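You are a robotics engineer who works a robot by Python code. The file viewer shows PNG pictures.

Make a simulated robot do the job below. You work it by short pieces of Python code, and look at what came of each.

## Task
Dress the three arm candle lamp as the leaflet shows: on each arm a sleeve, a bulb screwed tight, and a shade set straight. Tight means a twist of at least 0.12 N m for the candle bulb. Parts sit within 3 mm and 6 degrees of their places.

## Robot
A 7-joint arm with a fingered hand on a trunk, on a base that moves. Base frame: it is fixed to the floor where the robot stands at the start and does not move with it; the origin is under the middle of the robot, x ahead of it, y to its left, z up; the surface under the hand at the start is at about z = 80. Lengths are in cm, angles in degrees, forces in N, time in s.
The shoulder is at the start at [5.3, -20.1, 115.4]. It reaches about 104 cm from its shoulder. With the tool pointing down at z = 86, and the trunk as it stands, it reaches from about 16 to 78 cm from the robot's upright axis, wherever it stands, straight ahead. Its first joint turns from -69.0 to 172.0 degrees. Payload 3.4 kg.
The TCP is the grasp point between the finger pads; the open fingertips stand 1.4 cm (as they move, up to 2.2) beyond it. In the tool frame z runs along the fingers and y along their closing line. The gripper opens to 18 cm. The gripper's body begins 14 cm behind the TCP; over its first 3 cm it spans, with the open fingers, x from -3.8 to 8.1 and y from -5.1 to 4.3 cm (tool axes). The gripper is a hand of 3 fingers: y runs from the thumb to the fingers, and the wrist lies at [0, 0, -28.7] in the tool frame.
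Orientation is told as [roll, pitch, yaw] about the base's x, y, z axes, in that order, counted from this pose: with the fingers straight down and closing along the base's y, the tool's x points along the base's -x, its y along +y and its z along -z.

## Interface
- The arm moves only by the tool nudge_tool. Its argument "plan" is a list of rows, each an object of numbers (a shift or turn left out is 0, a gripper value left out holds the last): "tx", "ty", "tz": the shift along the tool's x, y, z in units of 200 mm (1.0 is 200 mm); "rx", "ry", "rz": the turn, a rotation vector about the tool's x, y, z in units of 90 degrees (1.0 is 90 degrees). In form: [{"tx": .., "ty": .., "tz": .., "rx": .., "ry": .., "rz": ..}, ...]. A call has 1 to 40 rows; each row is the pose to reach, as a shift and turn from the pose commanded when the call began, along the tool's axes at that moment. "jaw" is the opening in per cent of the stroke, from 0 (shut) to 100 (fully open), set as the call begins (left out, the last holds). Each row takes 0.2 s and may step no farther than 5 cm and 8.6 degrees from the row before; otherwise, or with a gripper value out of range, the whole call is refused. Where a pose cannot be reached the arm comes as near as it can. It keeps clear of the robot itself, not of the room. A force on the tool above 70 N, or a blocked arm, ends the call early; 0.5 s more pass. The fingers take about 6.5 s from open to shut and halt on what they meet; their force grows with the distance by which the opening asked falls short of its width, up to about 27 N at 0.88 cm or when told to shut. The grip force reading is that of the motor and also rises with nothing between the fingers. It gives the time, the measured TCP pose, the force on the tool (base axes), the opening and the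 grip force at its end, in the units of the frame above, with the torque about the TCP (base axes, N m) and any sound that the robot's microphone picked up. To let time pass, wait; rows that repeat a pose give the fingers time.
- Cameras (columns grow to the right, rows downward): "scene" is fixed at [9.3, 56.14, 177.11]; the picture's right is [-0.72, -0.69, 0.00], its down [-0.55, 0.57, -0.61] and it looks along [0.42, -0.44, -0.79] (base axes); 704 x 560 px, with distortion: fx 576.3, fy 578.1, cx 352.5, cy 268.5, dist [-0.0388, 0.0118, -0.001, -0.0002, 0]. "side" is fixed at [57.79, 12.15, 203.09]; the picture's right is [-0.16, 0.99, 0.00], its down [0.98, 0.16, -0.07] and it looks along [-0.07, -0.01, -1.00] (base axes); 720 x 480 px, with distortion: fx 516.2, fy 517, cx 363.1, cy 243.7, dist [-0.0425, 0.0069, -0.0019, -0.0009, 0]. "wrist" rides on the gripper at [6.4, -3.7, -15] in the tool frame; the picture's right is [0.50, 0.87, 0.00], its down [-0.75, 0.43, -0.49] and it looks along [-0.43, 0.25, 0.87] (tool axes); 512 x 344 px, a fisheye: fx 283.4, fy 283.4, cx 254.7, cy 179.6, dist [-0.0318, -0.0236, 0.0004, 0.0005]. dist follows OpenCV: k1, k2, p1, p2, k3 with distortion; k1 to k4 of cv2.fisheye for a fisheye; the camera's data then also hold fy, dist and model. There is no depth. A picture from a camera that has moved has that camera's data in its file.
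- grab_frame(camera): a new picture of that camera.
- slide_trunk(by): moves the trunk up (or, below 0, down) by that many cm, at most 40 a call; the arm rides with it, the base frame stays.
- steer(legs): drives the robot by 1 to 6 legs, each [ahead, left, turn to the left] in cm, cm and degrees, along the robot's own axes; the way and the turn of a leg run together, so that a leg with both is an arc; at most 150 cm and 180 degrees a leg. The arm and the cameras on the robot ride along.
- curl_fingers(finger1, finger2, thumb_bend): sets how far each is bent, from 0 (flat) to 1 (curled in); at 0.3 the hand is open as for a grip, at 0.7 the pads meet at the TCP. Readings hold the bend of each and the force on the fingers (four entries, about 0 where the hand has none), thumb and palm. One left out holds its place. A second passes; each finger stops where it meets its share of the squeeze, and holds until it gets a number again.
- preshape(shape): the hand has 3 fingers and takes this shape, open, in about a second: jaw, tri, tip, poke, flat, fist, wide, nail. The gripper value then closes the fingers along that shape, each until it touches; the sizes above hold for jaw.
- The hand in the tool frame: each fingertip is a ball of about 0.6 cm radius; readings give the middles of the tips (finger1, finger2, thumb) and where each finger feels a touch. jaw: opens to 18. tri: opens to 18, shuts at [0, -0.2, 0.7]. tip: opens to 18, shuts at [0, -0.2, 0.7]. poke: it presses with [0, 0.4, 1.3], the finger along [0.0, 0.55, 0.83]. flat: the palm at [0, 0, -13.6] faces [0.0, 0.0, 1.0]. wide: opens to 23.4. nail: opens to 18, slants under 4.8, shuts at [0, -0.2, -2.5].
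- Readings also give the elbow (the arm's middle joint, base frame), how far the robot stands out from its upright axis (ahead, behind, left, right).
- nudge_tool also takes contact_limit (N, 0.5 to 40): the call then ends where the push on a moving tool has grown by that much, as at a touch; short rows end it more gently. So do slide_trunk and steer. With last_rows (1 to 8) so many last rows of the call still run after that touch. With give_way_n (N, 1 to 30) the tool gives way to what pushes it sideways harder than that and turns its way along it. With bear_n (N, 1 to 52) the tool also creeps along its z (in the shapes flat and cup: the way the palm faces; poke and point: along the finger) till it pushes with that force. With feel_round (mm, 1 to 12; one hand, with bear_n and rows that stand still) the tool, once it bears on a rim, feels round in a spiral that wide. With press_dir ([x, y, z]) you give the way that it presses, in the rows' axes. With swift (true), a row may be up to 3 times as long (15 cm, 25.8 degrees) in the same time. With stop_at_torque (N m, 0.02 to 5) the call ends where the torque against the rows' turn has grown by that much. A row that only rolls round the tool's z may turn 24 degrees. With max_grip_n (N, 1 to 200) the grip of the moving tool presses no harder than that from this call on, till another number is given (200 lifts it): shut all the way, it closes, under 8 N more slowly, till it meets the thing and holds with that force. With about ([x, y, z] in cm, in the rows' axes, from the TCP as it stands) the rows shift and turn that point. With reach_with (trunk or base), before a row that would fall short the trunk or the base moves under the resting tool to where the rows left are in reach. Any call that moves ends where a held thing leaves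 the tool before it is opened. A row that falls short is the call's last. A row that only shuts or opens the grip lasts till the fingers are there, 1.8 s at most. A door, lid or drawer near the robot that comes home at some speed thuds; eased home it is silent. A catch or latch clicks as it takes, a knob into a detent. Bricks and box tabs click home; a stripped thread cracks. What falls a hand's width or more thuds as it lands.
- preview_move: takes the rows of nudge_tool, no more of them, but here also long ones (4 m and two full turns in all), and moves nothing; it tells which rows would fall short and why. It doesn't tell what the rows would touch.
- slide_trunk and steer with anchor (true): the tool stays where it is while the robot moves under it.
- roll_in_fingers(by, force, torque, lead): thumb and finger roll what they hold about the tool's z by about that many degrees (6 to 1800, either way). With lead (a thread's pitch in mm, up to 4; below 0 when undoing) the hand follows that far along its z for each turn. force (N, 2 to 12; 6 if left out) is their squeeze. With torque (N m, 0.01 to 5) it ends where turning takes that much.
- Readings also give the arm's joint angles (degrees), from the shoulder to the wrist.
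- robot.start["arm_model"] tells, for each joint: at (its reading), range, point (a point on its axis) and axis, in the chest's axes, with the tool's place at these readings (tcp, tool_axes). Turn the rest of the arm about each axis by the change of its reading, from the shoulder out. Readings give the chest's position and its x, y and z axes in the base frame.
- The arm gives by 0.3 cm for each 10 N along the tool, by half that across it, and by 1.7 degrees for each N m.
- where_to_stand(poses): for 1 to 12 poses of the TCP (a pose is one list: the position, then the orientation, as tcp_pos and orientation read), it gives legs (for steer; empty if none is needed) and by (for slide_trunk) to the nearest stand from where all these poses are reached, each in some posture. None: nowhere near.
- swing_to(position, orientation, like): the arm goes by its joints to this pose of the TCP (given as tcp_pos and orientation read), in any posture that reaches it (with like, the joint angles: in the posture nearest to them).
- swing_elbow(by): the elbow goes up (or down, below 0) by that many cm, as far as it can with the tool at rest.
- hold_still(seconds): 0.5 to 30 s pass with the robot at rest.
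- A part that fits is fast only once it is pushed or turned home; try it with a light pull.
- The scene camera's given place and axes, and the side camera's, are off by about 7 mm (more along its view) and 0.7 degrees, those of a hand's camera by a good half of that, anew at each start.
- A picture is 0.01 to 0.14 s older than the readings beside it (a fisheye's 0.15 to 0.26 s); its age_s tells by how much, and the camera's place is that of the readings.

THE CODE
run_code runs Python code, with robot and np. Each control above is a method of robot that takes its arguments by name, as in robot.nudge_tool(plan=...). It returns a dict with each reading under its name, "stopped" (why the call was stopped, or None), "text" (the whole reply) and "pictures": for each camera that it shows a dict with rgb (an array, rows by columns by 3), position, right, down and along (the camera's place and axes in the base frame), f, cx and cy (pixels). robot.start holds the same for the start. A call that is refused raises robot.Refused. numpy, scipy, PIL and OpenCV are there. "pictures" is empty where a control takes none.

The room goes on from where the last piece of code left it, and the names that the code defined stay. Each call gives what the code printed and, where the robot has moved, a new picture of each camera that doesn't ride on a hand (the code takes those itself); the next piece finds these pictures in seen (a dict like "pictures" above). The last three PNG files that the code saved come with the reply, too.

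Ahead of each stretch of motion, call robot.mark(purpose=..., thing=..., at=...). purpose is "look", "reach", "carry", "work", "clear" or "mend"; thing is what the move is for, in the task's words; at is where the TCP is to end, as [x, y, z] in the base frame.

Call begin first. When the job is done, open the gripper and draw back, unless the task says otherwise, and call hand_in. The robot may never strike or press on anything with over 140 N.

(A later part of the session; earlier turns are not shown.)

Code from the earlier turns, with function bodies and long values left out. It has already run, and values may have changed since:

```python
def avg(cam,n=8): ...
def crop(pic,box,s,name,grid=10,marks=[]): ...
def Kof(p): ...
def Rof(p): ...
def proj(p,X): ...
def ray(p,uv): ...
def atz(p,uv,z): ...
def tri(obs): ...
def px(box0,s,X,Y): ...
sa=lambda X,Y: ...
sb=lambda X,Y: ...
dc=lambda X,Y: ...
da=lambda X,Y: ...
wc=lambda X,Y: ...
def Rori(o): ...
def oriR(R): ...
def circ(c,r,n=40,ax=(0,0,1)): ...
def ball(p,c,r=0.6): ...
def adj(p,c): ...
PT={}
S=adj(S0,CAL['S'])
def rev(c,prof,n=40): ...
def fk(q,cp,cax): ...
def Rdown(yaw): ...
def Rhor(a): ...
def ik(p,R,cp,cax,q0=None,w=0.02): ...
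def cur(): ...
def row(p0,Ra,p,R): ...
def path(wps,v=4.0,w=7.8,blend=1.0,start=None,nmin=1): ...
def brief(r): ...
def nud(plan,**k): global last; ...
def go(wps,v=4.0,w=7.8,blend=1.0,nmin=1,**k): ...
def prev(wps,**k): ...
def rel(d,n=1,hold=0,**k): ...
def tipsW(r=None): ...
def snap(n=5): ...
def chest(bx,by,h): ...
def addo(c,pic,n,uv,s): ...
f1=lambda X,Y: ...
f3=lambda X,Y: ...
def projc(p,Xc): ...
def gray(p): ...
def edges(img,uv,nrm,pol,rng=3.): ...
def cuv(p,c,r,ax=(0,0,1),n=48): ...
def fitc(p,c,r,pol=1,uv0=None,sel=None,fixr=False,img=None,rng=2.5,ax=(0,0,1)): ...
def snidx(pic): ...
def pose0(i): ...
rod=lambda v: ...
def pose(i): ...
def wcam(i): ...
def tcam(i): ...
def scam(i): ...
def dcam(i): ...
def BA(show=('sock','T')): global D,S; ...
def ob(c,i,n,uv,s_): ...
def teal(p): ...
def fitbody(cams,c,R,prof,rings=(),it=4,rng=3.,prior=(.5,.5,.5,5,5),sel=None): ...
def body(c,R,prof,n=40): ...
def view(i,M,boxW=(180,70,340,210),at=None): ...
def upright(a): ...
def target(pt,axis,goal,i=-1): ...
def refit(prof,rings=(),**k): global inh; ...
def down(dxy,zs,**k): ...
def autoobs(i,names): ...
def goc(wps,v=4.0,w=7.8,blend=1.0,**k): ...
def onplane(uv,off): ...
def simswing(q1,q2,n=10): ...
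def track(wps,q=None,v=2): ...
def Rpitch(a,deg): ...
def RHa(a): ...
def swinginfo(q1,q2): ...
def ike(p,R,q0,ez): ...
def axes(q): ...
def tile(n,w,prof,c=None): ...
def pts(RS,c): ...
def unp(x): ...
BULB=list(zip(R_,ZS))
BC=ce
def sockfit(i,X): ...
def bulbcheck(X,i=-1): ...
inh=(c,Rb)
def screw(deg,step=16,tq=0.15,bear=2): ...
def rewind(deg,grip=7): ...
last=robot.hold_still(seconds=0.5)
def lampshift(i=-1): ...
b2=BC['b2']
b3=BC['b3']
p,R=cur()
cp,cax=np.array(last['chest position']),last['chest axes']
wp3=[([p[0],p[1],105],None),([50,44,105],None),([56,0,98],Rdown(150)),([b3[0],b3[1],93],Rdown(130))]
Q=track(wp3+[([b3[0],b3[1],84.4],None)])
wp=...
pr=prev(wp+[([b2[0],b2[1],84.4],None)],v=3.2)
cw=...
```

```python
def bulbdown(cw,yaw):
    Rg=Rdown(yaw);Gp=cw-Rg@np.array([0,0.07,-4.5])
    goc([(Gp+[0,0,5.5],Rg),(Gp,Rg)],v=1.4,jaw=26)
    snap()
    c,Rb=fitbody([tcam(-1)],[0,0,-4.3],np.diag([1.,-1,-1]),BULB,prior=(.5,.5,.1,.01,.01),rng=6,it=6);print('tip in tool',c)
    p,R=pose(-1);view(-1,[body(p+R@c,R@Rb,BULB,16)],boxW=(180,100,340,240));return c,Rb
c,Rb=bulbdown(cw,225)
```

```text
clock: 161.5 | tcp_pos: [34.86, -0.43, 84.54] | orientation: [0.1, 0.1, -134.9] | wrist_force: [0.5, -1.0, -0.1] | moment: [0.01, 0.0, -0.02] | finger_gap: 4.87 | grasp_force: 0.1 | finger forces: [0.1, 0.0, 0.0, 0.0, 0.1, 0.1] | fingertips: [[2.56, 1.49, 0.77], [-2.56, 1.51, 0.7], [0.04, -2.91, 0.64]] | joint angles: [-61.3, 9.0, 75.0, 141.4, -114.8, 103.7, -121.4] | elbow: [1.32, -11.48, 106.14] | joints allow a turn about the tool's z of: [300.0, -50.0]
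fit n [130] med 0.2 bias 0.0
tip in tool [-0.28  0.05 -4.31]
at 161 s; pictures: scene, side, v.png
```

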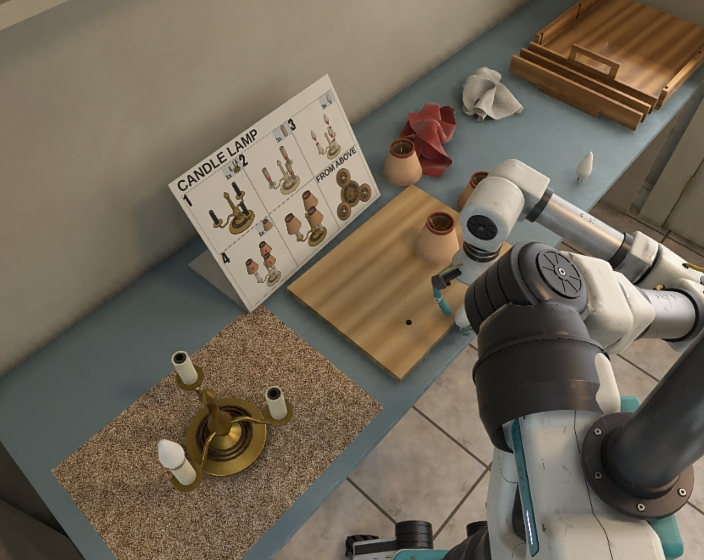

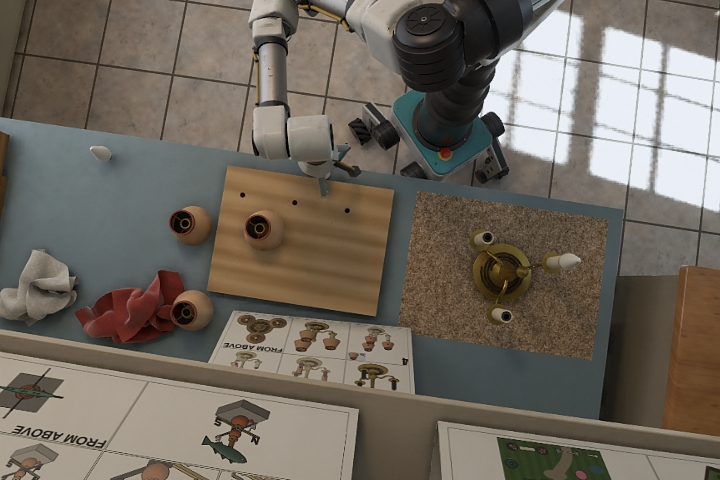

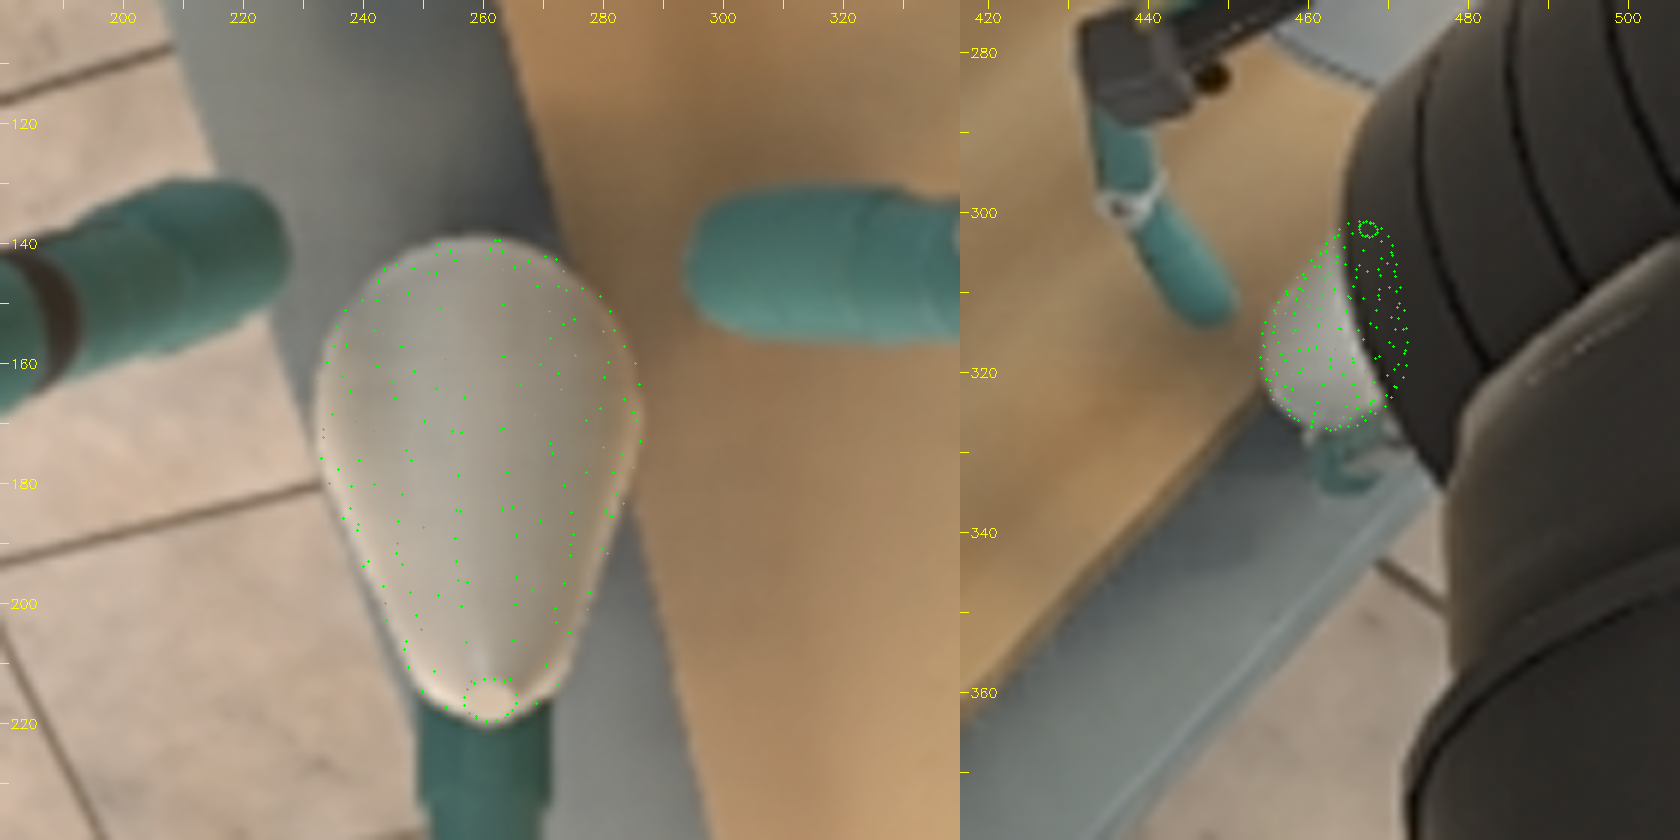

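```python
def tfit(c0=None,R0_=None,upr=False):
    c,Rb=fitbody([tcam(-1)],[0,0.05,-4.4] if c0 is None else c0,np.diag([1.,-1,-1]) if R0_ is None else R0_,BULB,prior=(.5,.5,.03,.01,.01) if upr else (.5,.5,.02,3,3),rng=5,it=5)
    print('tip',c,'belly',c-5.2*Rb[:,2],'foot',c-8.8*Rb[:,2]);return c,Rb
def bulbgrip(c):
    global inh
    if np.hypot(c[0],c[1]-.05)>0.12:
        nud([dict(tx=float(c[0]/20),ty=float((c[1]-.05)/20),tz=float(np.clip(c[2]+4.35,-.2,.2)/20))],jaw=23);snap();c,Rb=tfit(upr=True)
    if np.hypot(c[0],c[1]-.05)<0.16:
        nud([{}],jaw=0,max_grip_n=7);snap();c,Rb=tfit();inh=(c,Rb)
    p,R=pose(-1);view(-1,[body(p+R@c,R@Rb,BULB,16)],boxW=(180,100,340,240))
bulbgrip(c)
```

```text
clock: 162.2 | tcp_pos: [34.72, -0.49, 84.48] | orientation: [0.1, 0.1, -135.0] | wrist_force: [-0.4, 0.3, -0.1] | moment: [0.0, -0.01, -0.01] | finger_gap: 3.97 | grasp_force: 0.1 | finger forces: [0.0, 0.0, 0.1, 0.0, 0.1, 0.0] | fingertips: [[1.97, 1.23, 0.54], [-1.89, 1.25, 0.55], [-0.07, -2.52, 0.59]] | joint angles: [-61.6, 8.5, 75.3, 141.3, -114.7, 103.4, -122.0] | elbow: [1.28, -11.69, 106.72] | joints allow a turn about the tool's z of: [300.0, -50.0]
fit n [124] med 0.36 bias 0.04
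tip [-0.01 -0.09 -4.3 ] belly [-0.01 -0.09  0.9 ] foot [-0.01 -0.09  4.5 ]
clock: 164.2 | tcp_pos: [34.73, -0.49, 84.48] | orientation: [0.1, 0.1, -134.9] | wrist_force: [-0.1, -0.7, -0.4] | mean force: [0.03, 0.0, 0.23] | moment: [0.03, 0.0, -0.03] | finger_gap: 3.1 | grasp_force: 7.1 | finger forces: [6.1, 6.0, 0.1, 0.0, 6.5, 0.0] | fingertips: [[1.72, 1.1, 0.75], [-1.81, 1.1, 0.75], [-0.01, -2.0, 0.72]] | touch: [[1.43, 0.94, 0.71], [-1.43, 0.95, 0.64], [0.01, -1.6, 0.75]] | joint angles: [-61.6, 8.5, 75.2, 141.3, -114.7, 103.4, -122.0] | elbow: [1.28, -11.69, 106.72] | joints allow a turn about the tool's z of: [300.0, -50.0]
fit n [107] med 0.12 bias 0.0
tip [ 0.18  0.04 -4.51] belly [0.09 0.02 0.69] foot [0.03 0.01 4.29]
at 164 s; pictures: scene, side, v.png
```

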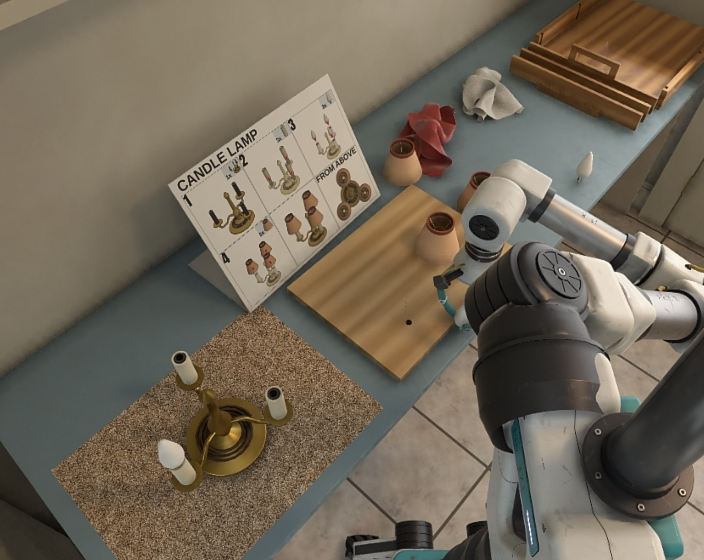

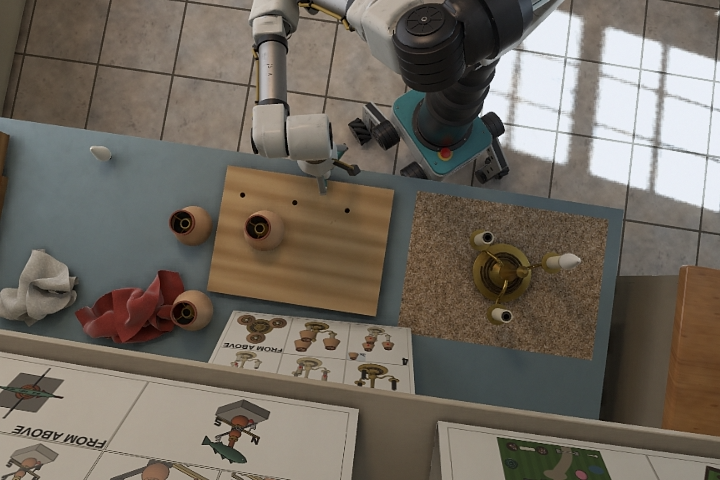

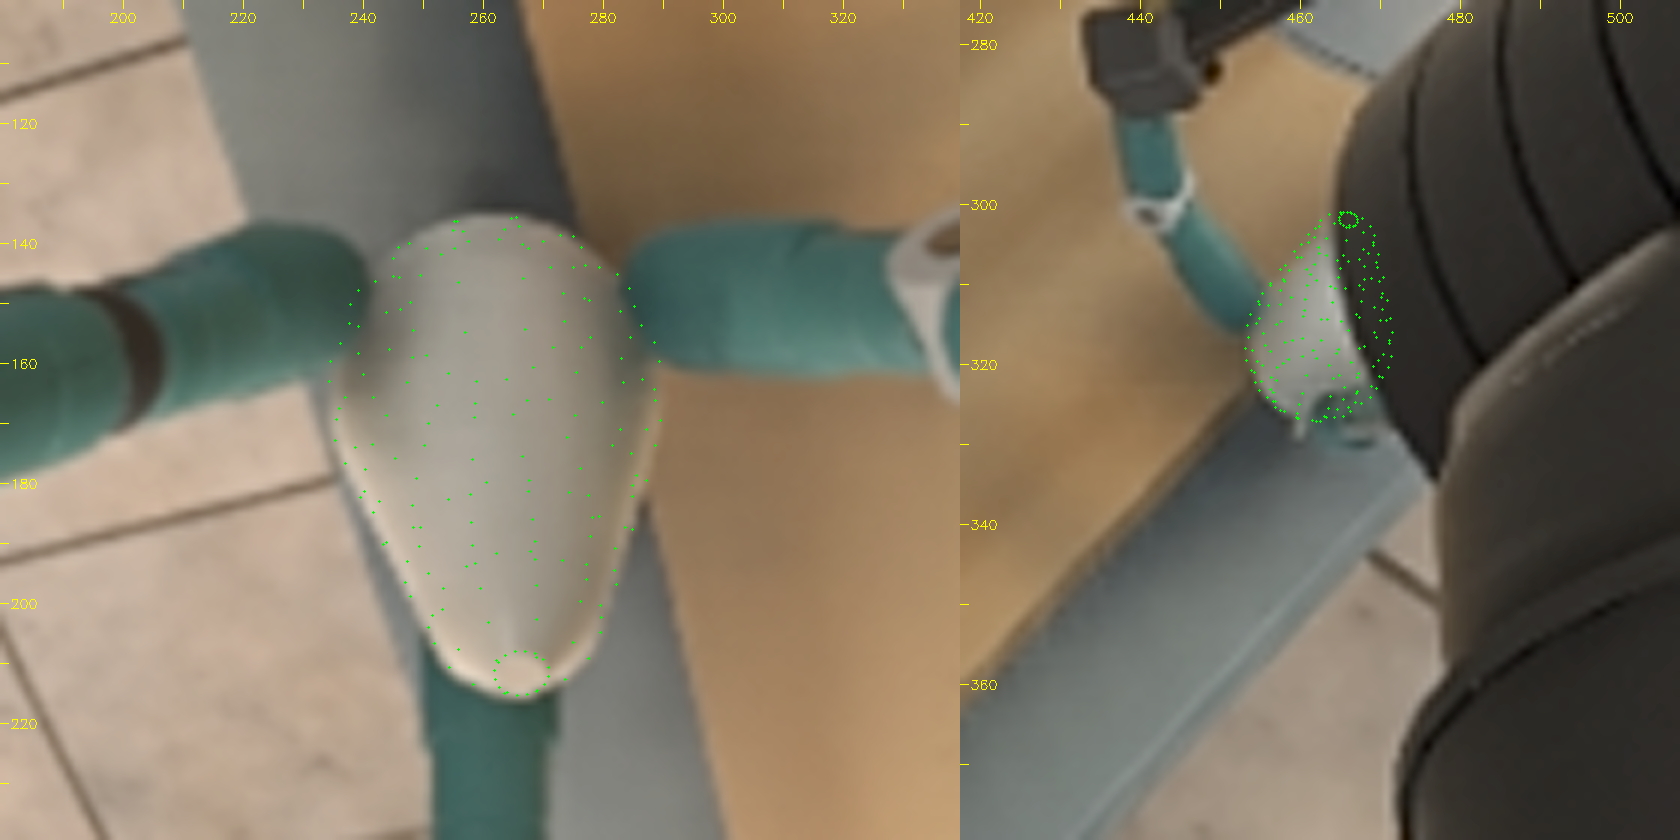

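```python
p,R=cur();B=PT['sockB']
wp=[([p[0],p[1],90],None),([43,3,93],Rdown(240)),([55,22,103],Rdown(290)),([B[0],B[1],105],Rdown(326))]
pr=prev(wp+[([B[0],B[1],97],None)],v=3.2)
def hoverbulb(X):
    global inh
    snap();inh=tfit(*inh);Xw=sockfit(-1,X)
    p,R=pose(-1);Rg=Rdown(oriR(R)[2]);ft=inh[0]-8.8*inh[1][:,2]
    assert np.linalg.norm(Xw-X)<0.5
    goc([(Xw+[0,0,0.6]-Rg@ft,Rg)],v=1.6)
    snap();return bulbcheck(X)
if 'every row is in reach' in pr['text']:
    robot.mark(purpose='carry',thing='bulb',at=[float(B[0]),float(B[1]),98.3])
    go(wp,v=3.2)
    c,Rb,e=hoverbulb(B)
```

```text
24 every row is in reach
fingertips at the last pose, as now bent (base frame): [[59.5, 45.3, 96.2], [62.5, 43.3, 96.2], [59.2, 41.7, 96.2]]
clock: 169.9 | tcp_pos: [60.38, 43.4, 104.98] | orientation: [0.2, 0.1, -34.1] | wrist_force: [-0.2, -0.1, -0.1] | moment: [-0.01, 0.0, 0.0] | finger_gap: 3.1 | grasp_force: 6.8 | finger forces: [6.2, 5.7, 0.1, 0.0, 6.5, 0.0] | fingertips: [[1.72, 1.1, 0.75], [-1.79, 1.02, 0.7], [0.01, -2.2, 0.75]] | touch: [[1.43, 0.78, 0.74], [-1.41, 0.81, 0.75], [0.11, -1.66, 0.7]] | joint angles: [-51.7, 122.5, 56.4, 97.9, -72.2, 85.4, -158.9] | elbow: [55.12, 8.28, 135.78] | joints allow a turn about the tool's z of: [350.0, -10.0]
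fit n [99] med 0.12 bias -0.02
tip [ 0.23 -0.1  -4.51] belly [ 0.09 -0.02  0.68] foot [-0.    0.04  4.28]
sleeve ring [-0.01  0.13  0.  ] 1.02 0.19 hole [0.01 0.11 0.  ] 0.56 0.12
clock: 171.4 | tcp_pos: [60.39, 43.55, 99.35] | orientation: [0.1, 0.0, -34.1] | wrist_force: [0.0, 0.2, -0.5] | moment: [-0.02, 0.0, -0.03] | finger_gap: 3.1 | grasp_force: 7.2 | finger forces: [6.1, 5.6, 0.0, 0.0, 6.3, 0.0] | fingertips: [[1.72, 1.1, 0.75], [-1.79, 1.02, 0.7], [0.01, -2.2, 0.75]] | touch: [[1.51, 0.84, 0.7], [-1.35, 0.76, 0.7], [0.03, -1.71, 0.71]] | joint angles: [-51.3, 124.3, 47.4, 99.3, -72.3, 76.3, -159.0] | elbow: [55.33, 8.8, 136.14] | joints allow a turn about the tool's z of: [350.0, -10.0]
fit n [99] med 0.11 bias -0.01
fit n [53] med 0.1 bias 0.0
tip [ 0.17 -0.09 -4.52] foot [0.05 0.01 4.27] | foot-socket (wrist) [0.08 0.   0.46] (readings) [-0.11  0.17  0.46]
at 171 s; pictures: scene, side, v.png
```

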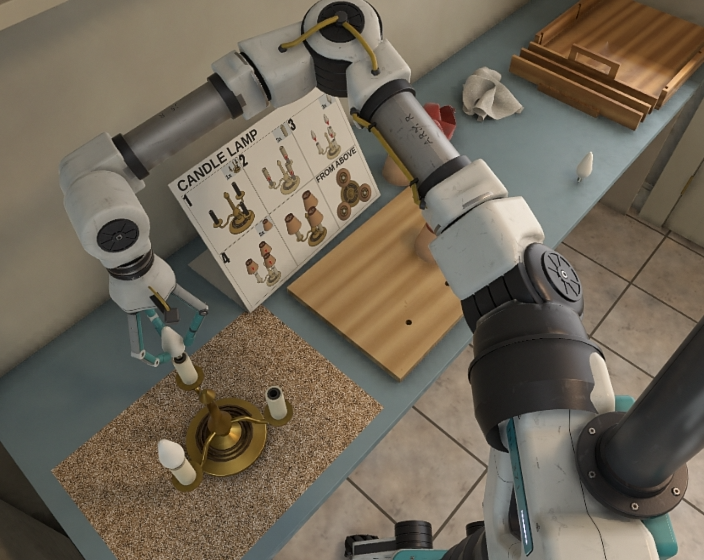

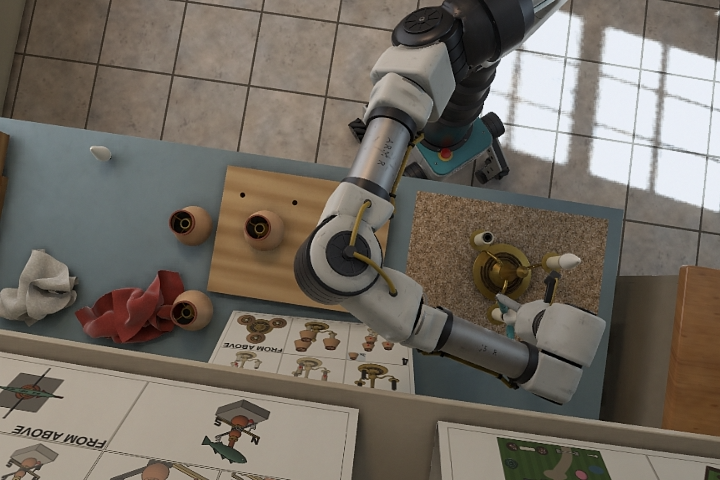

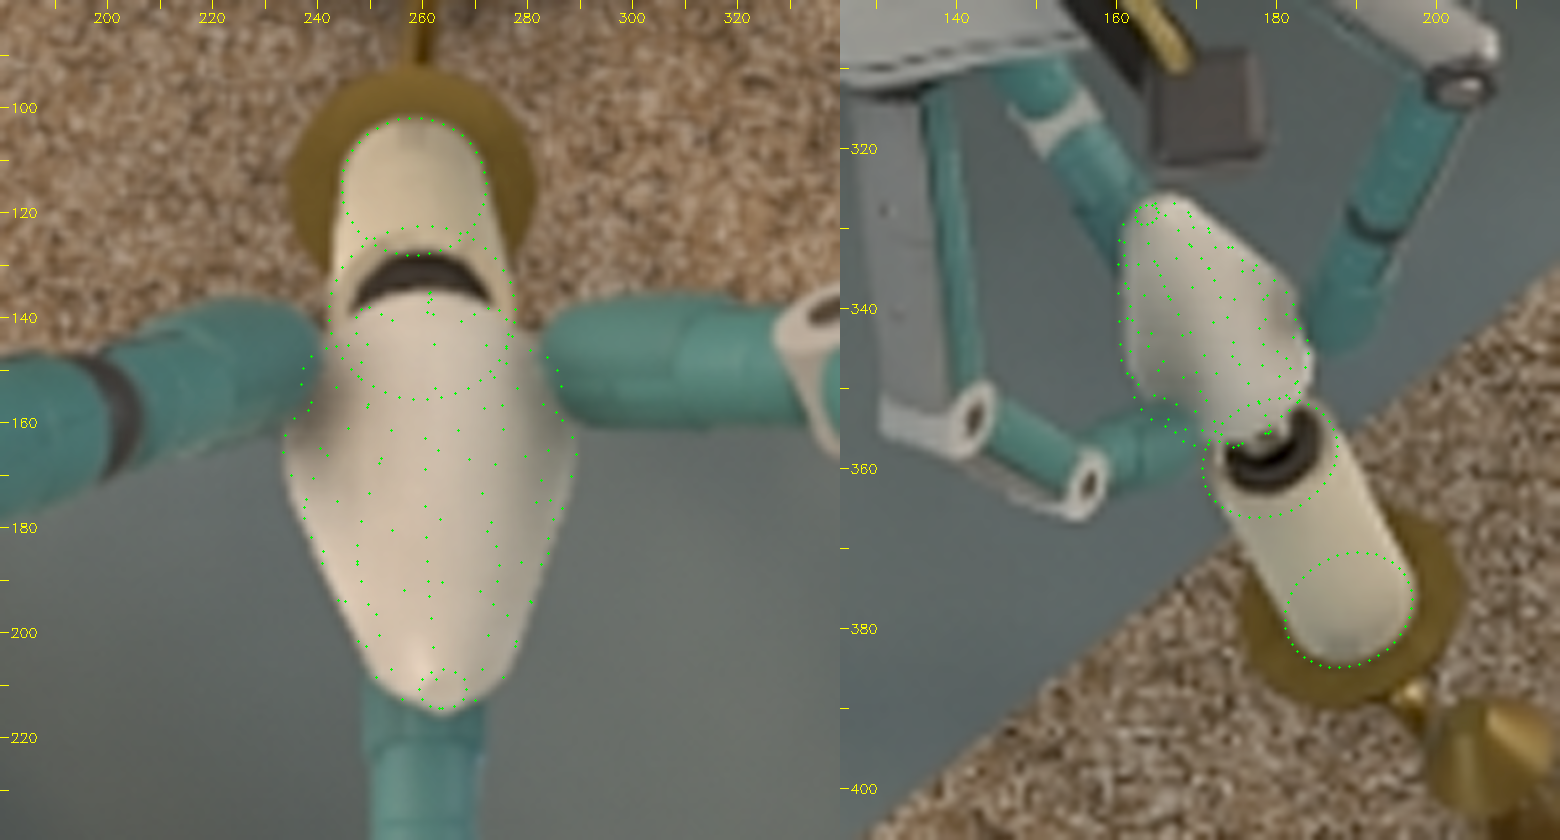

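```python
inh=(c,Rb)
down([-0.02,-0.02],list(np.arange(0.15,1.8,0.15)),contact_limit=2.0)
snap();c,Rb,e=bulbcheck(B);inh=(c,Rb)
if e[2]<-0.45:
    robot.mark(purpose='work',thing='bulb',at=[float(B[0]),float(B[1]),97.2])
    r=screw(325,step=18)
    snap();c,Rb,e=bulbcheck(B)
```

```text
clock: 173.8 | tcp_pos: [60.46, 43.49, 98.25] | orientation: [0.0, 0.1, -34.2] | wrist_force: [2.9, 0.5, -1.0] | moment: [-0.01, -0.02, -0.02] | finger_gap: 3.14 | grasp_force: 6.9 | finger forces: [6.3, 6.5, 0.0, 0.0, 5.7, 0.0] | fingertips: [[1.72, 1.1, 0.75], [-1.82, 1.14, 0.66], [0.03, -2.02, 0.69]] | touch: [[1.46, 0.88, 0.7], [-1.55, 0.88, 0.71], [0.09, -1.63, 0.68]] | joint angles: [-52.1, 124.4, 46.8, 99.6, -72.8, 75.0, -158.7] | elbow: [55.38, 9.33, 135.61] | joints allow a turn about the tool's z of: [350.0, -10.0] | stopped in row 10: the force on the tool changed by as much as was asked; the commanded pose now lies on the row's line, as far along as the tool got
fit n [97] med 0.19 bias 0.01
fit n [50] med 0.11 bias -0.01
tip [ 0.05  0.05 -4.52] foot [0.01 0.05 4.28] | foot-socket (wrist) [ 0.12 -0.02 -0.69] (readings) [-0.07  0.1  -0.69]
clock: 178.2 | tcp_pos: [60.46, 43.62, 98.06] | orientation: [0.1, 0.1, 0.9] | wrist_force: [1.9, 0.8, 0.6] | moment: [-0.03, -0.03, 0.08] | finger_gap: 3.14 | grasp_force: 7.0 | finger forces: [6.3, 6.0, 0.1, 0.0, 6.0, 0.0] | fingertips: [[1.72, 1.1, 0.75], [-1.82, 1.14, 0.66], [0.01, -2.11, 0.73]] | touch: [[1.48, 0.79, 0.68], [-1.45, 1.02, 0.72], [0.1, -1.75, 0.69]] | joint angles: [-32.2, 148.3, 5.4, 102.9, -40.7, 48.0, 147.3] | elbow: [48.8, 17.3, 149.18] | joints allow a turn about the tool's z of: [20.0, -340.0]
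fit n [97] med 0.18 bias 0.02
fit n [49] med 0.09 bias -0.0
tip [ 0.03  0.   -4.51] foot [-0.02 -0.03  4.29] | foot-socket (wrist) [ 0.12 -0.01 -0.91] (readings) [-0.    0.17 -0.91]
at 178 s; pictures: scene, side, v.png
```

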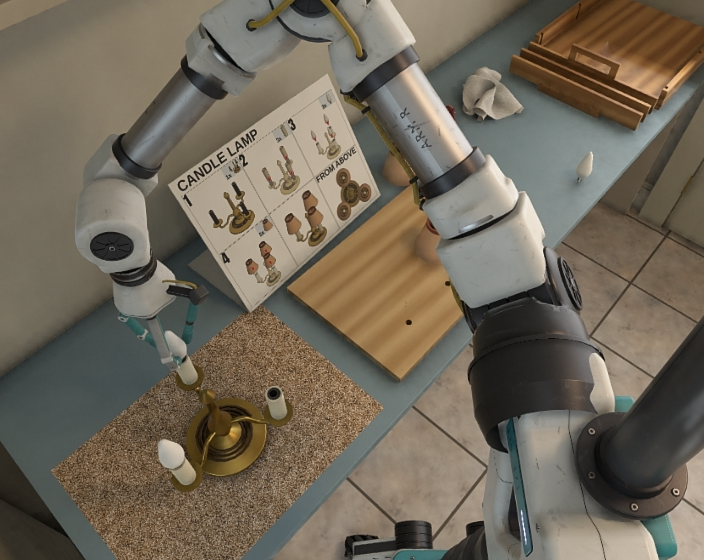

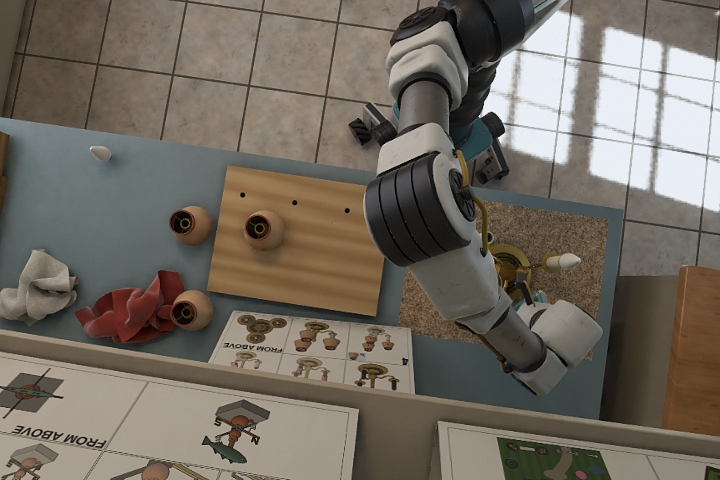

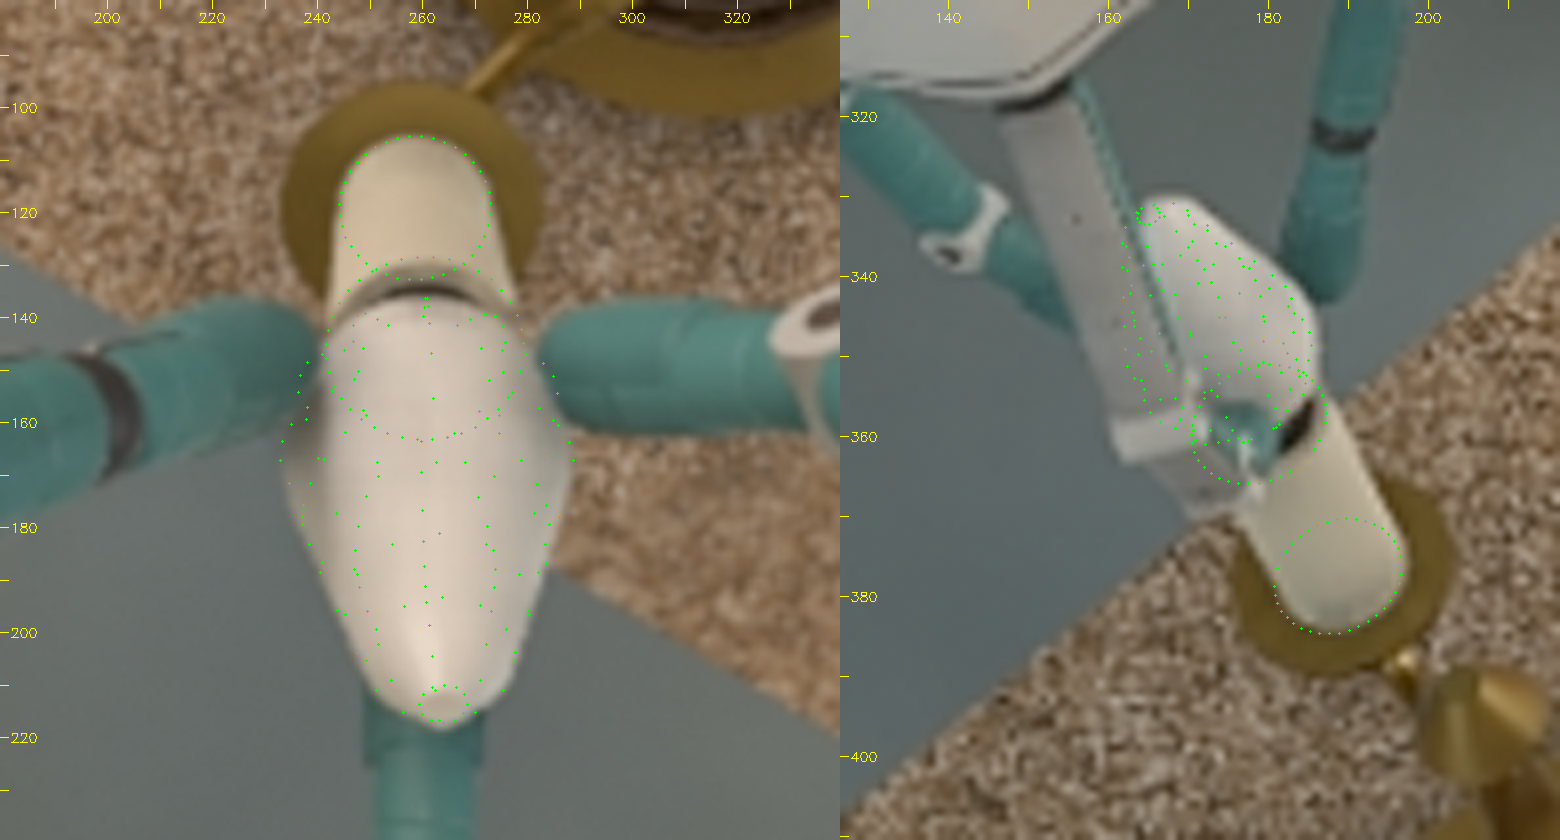

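```python
def finish(done):
    for k in range(2):
        rewind(290);r=screw(290,step=19);done+=290
        if r['stopped']: return r
    left=1080-done;rewind(left+60)
    fast=left-35;n=int(np.ceil(fast/18));A_=list(np.linspace(0,fast,n+1)[1:])+list(np.arange(fast+6,left+60,6))
    return nud([dict(rz=float(a/90)) for a in A_],bear_n=2,stop_at_torque=0.18)
r=finish(325)
snap();c,Rb,e=bulbcheck(B);lampshift()
```

```text
clock: 182.3 | tcp_pos: [60.32, 43.5, 97.88] | orientation: [-0.2, -0.1, -68.8] | wrist_force: [0.1, -0.3, 0.2] | moment: [-0.01, -0.02, 0.0] | finger_gap: 4.34 | grasp_force: 0.0 | finger forces: [0.1, 0.0, 0.0, 0.0, 0.1, 0.0] | fingertips: [[2.31, 1.46, 0.7], [-2.44, 1.39, 0.75], [-0.07, -2.81, 0.69]] | joint angles: [-51.4, 125.3, 44.7, 99.5, -72.0, 73.6, -124.4] | elbow: [55.43, 9.76, 136.29] | joints allow a turn about the tool's z of: [310.0, -50.0]
clock: 183.8 | tcp_pos: [60.34, 43.48, 97.86] | orientation: [-0.3, -0.2, -68.9] | wrist_force: [-0.1, -0.7, -0.3] | mean force: [0.54, -0.17, 0.03] | moment: [-0.01, -0.06, 0.0] | finger_gap: 2.93 | grasp_force: 6.9 | finger forces: [6.2, 7.3, 0.0, 0.0, 6.2, 0.0] | fingertips: [[2.07, 1.06, 0.66], [-1.81, 1.16, 0.68], [0.02, -1.92, 0.74]] | touch: [[1.62, 0.87, 0.74], [-1.52, 0.9, 0.61], [0.11, -1.45, 0.68]] | joint angles: [-51.4, 125.3, 44.6, 99.5, -72.0, 73.7, -124.2] | elbow: [55.43, 9.76, 136.29] | joints allow a turn about the tool's z of: [310.0, -50.0]
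clock: 187.6 | tcp_pos: [60.58, 43.47, 97.59] | orientation: [-0.1, -0.1, 1.0] | wrist_force: [2.9, 0.2, 1.7] | moment: [0.04, -0.04, 0.02] | finger_gap: 3.0 | grasp_force: 7.4 | finger forces: [6.0, 7.6, 0.1, 0.1, 6.3, 0.0] | fingertips: [[2.0, 1.05, 0.69], [-1.88, 1.0, 0.69], [0.0, -1.94, 0.66]] | touch: [[1.53, 0.81, 0.73], [-1.58, 0.78, 0.68], [-0.02, -1.62, 0.74]] | joint angles: [-32.8, 148.3, 5.6, 103.0, -41.5, 47.6, 147.9] | elbow: [49.06, 17.62, 148.82] | joints allow a turn about the tool's z of: [20.0, -340.0]
clock: 191.8 | tcp_pos: [60.4, 43.57, 97.56] | orientation: [-0.3, -0.1, -68.8] | wrist_force: [0.0, -0.5, 0.2] | moment: [-0.03, 0.01, 0.01] | finger_gap: 4.45 | grasp_force: 0.0 | finger forces: [0.0, 0.0, 0.0, 0.1, 0.1, 0.0] | fingertips: [[2.42, 1.44, 0.65], [-2.44, 1.28, 0.64], [0.01, -2.67, 0.64]] | joint angles: [-51.7, 125.3, 44.6, 99.4, -72.1, 73.4, -124.4] | elbow: [55.53, 9.53, 136.27] | joints allow a turn about the tool's z of: [310.0, -50.0]
clock: 193.2 | tcp_pos: [60.38, 43.57, 97.53] | orientation: [-0.4, -0.2, -69.0] | wrist_force: [0.1, 1.6, -0.5] | mean force: [0.39, 0.54, 0.15] | moment: [0.02, -0.05, -0.03] | finger_gap: 3.06 | grasp_force: 6.7 | finger forces: [7.1, 6.4, 0.1, 0.0, 6.0, 0.0] | fingertips: [[1.94, 1.14, 0.68], [-1.91, 1.12, 0.7], [0.02, -1.89, 0.68]] | touch: [[1.46, 0.77, 0.74], [-1.6, 0.88, 0.69], [-0.05, -1.45, 0.65]] | joint angles: [-51.7, 125.3, 44.6, 99.4, -72.0, 73.3, -124.2] | elbow: [55.57, 9.67, 136.04] | joints allow a turn about the tool's z of: [310.0, -50.0]
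clock: 197.0 | tcp_pos: [60.47, 43.38, 97.3] | orientation: [-0.3, 0.1, 0.9] | wrist_force: [1.3, -1.6, 1.5] | moment: [0.01, -0.02, 0.05] | finger_gap: 3.07 | grasp_force: 6.8 | finger forces: [6.2, 6.1, 0.1, 0.0, 6.4, 0.1] | fingertips: [[1.76, 0.92, 0.74], [-2.05, 1.09, 0.72], [0.05, -2.04, 0.66]] | touch: [[1.47, 0.61, 0.71], [-1.54, 0.79, 0.71], [-0.13, -1.64, 0.61]] | joint angles: [-33.3, 148.3, 5.8, 102.9, -41.6, 47.6, 148.1] | elbow: [49.25, 17.6, 148.76] | joints allow a turn about the tool's z of: [20.0, -340.0]
clock: 200.7 | tcp_pos: [60.33, 43.39, 97.25] | orientation: [-0.1, -0.4, -124.0] | wrist_force: [-0.7, 0.2, 0.6] | moment: [-0.02, 0.04, -0.01] | finger_gap: 4.22 | grasp_force: 0.1 | finger forces: [0.0, 0.0, 0.0, 0.0, 0.0, 0.0] | fingertips: [[2.46, 1.36, 0.66], [-2.42, 1.44, 0.8], [0.01, -2.72, 0.81]] | joint angles: [-50.8, 125.8, 42.9, 99.5, -71.4, 72.4, -69.4] | elbow: [55.49, 9.66, 136.15] | joints allow a turn about the tool's z of: [260.0, -100.0]
clock: 202.1 | tcp_pos: [60.33, 43.41, 97.22] | orientation: [-0.1, -0.4, -124.3] | wrist_force: [-0.8, -0.5, 0.5] | mean force: [0.03, 0.27, 0.03] | moment: [0.0, 0.01, -0.03] | finger_gap: 2.86 | grasp_force: 5.1 | finger forces: [5.1, 4.6, 0.0, 0.0, 5.3, 0.1] | fingertips: [[2.04, 1.13, 0.66], [-1.64, 0.99, 0.65], [-0.11, -2.03, 0.66]] | touch: [[1.68, 0.99, 0.69], [-1.25, 0.71, 0.66], [-0.06, -1.59, 0.66]] | joint angles: [-50.8, 125.8, 42.9, 99.5, -71.4, 72.4, -69.2] | elbow: [55.55, 9.9, 136.15] | joints allow a turn about the tool's z of: [260.0, -100.0]
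clock: 206.1 | tcp_pos: [60.68, 43.52, 97.03] | orientation: [0.2, 0.0, 61.1] | wrist_force: [1.6, 2.4, -0.2] | moment: [0.04, -0.01, 0.16] | finger_gap: 2.86 | grasp_force: 6.9 | finger forces: [6.1, 6.5, 0.1, 0.0, 8.2, 0.0] | fingertips: [[2.07, 1.06, 0.65], [-1.6, 1.0, 0.74], [-0.11, -2.03, 0.66]] | touch: [[1.75, 0.79, 0.66], [-1.34, 0.81, 0.61], [0.1, -1.59, 0.61]] | joint angles: [-36.7, 140.1, 15.6, 101.1, -52.9, 54.6, 95.5] | elbow: [51.67, 14.47, 144.89] | joints allow a turn about the tool's z of: [80.0, -280.0] | stopped in row 15: the torque grew by the amount asked; the commanded pose is now the measured one
fit n [113] med 0.23 bias -0.02
fit n [48] med 0.09 bias 0.0
tip [ 0.19  0.02 -4.98] foot [ 0.26 -0.02  3.82] | foot-socket (wrist) [ 0.05 -0.01 -1.38] (readings) [ 0.06 -0.16 -1.38]
sockA [-0.07  0.1   0.  ] 2.44 0.66
sockB [-0.08 -0.18  0.  ] 2.4 0.6
sockC [ 0.11 -0.01  0.  ] 2.43 0.69
at 206 s; pictures: scene, side, v.png
```

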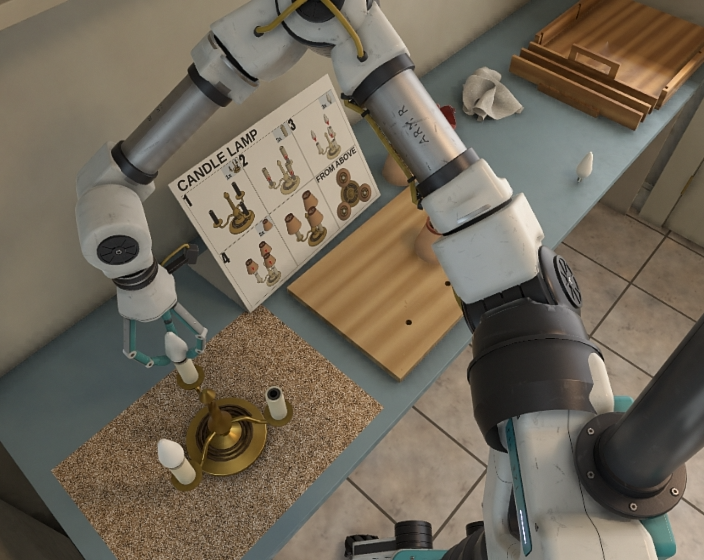

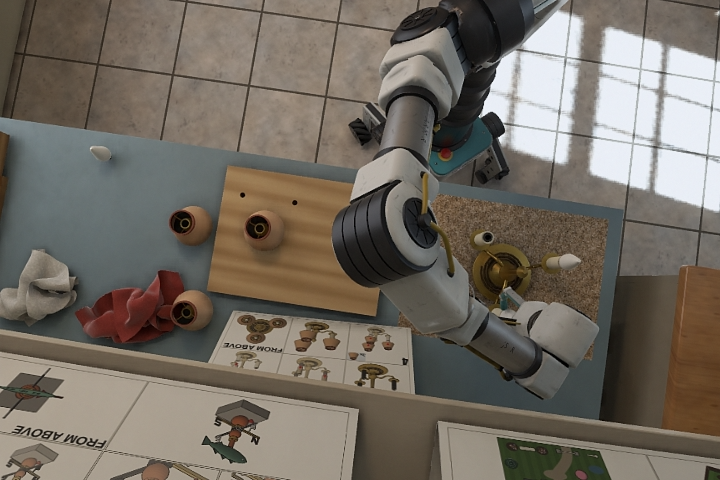

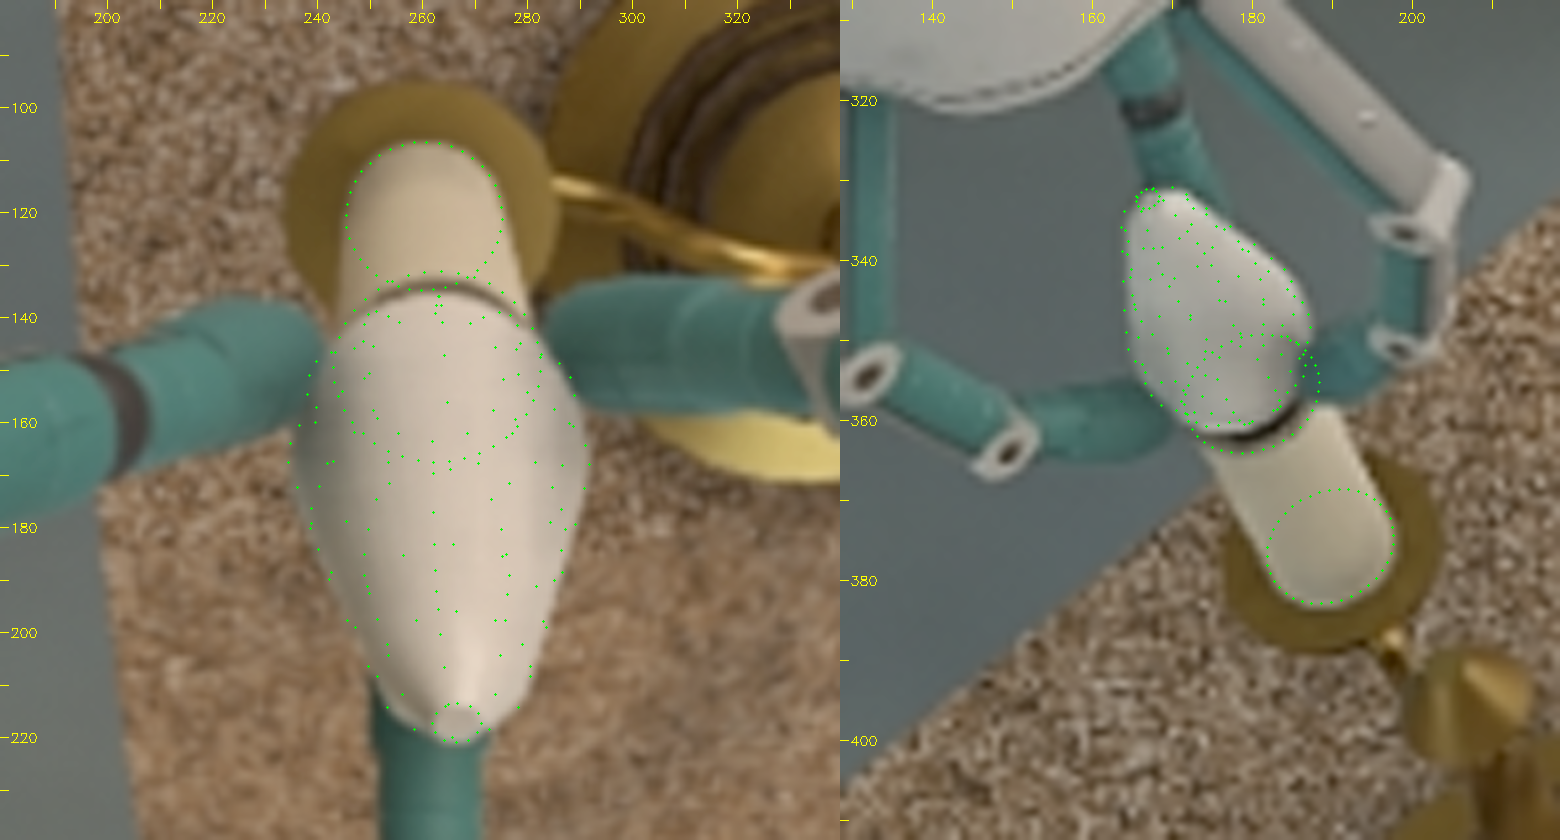

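```python
p,R=cur()
wp=[([p[0],p[1],105.5],None),([60,33,105],Rdown(70)),([56,-5,98],Rdown(100)),([b3[0]+1,b3[1]+2,95],Rdown(120)),([b3[0],b3[1],92.5],Rdown(120))]
pr=prev(wp+[([b3[0],b3[1],84.2],None)],v=3.8)
if 'every row is in reach' in pr['text']:
    robot.mark(purpose='clear',thing='bulb',at=[float(p[0]),float(p[1]),105.5])
    nud([{}],jaw=30)
    robot.mark(purpose='reach',thing='bulb',at=[float(b3[0]),float(b3[1]),84.45])
    go(wp,v=3.8)
    snap()
    cw,Rw=fitbody([wcam(-1)],b3,np.eye(3),BULB,prior=(.5,.5,.002,.002,.002),rng=6,it=5);print(cw,pose(-1)[0])
    view(-1,[body(cw,Rw,BULB,16)]);lampshift()
```

```text
34 every row is in reach
fingertips at the last pose, as now bent (base frame): [[38.3, -54.7, 83.6], [36.6, -51.6, 83.6], [40.0, -51.5, 83.6]]
clock: 207.4 | tcp_pos: [60.47, 43.56, 96.99] | orientation: [0.2, 0.1, 61.1] | wrist_force: [-0.5, 0.7, -0.9] | mean force: [0.91, 0.57, -0.25] | moment: [-0.02, 0.02, 0.03] | finger_gap: 5.36 | grasp_force: 0.1 | finger forces: [0.0, 0.0, 0.0, 0.0, 0.1, 0.0] | fingertips: [[2.89, 1.58, 0.75], [-2.98, 1.72, 0.7], [0.0, -3.4, 0.66]] | joint angles: [-36.8, 140.2, 15.7, 100.9, -52.8, 54.7, 95.3] | elbow: [51.67, 14.47, 144.89] | joints allow a turn about the tool's z of: [80.0, -280.0]
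clock: 214.7 | tcp_pos: [38.27, -52.78, 92.41] | orientation: [-0.3, -0.1, 119.7] | wrist_force: [0.0, 0.7, 0.9] | moment: [-0.01, -0.02, -0.03] | finger_gap: 5.36 | grasp_force: 0.2 | finger forces: [0.0, 0.1, 0.0, 0.0, 0.0, 0.0] | fingertips: [[2.89, 1.58, 0.75], [-2.98, 1.72, 0.7], [0.0, -3.4, 0.66]] | joint angles: [79.1, 134.9, -125.3, 31.5, -45.6, 76.7, -98.7] | elbow: [20.95, -21.02, 127.57] | joints allow a turn about the tool's z of: [270.0, -70.0]
fit n [89] med 0.1 bias -0.05
[ 38.68 -52.78  88.95] [ 38.31 -52.77  92.42]
sockA [-0.04  0.12  0.  ] 2.47 0.65
sockB [-0.07 -0.17  0.  ] 2.4 0.57
sockC [ 0.1  -0.02  0.  ] 2.43 0.82
at 215 s; pictures: scene, side, v.png
```

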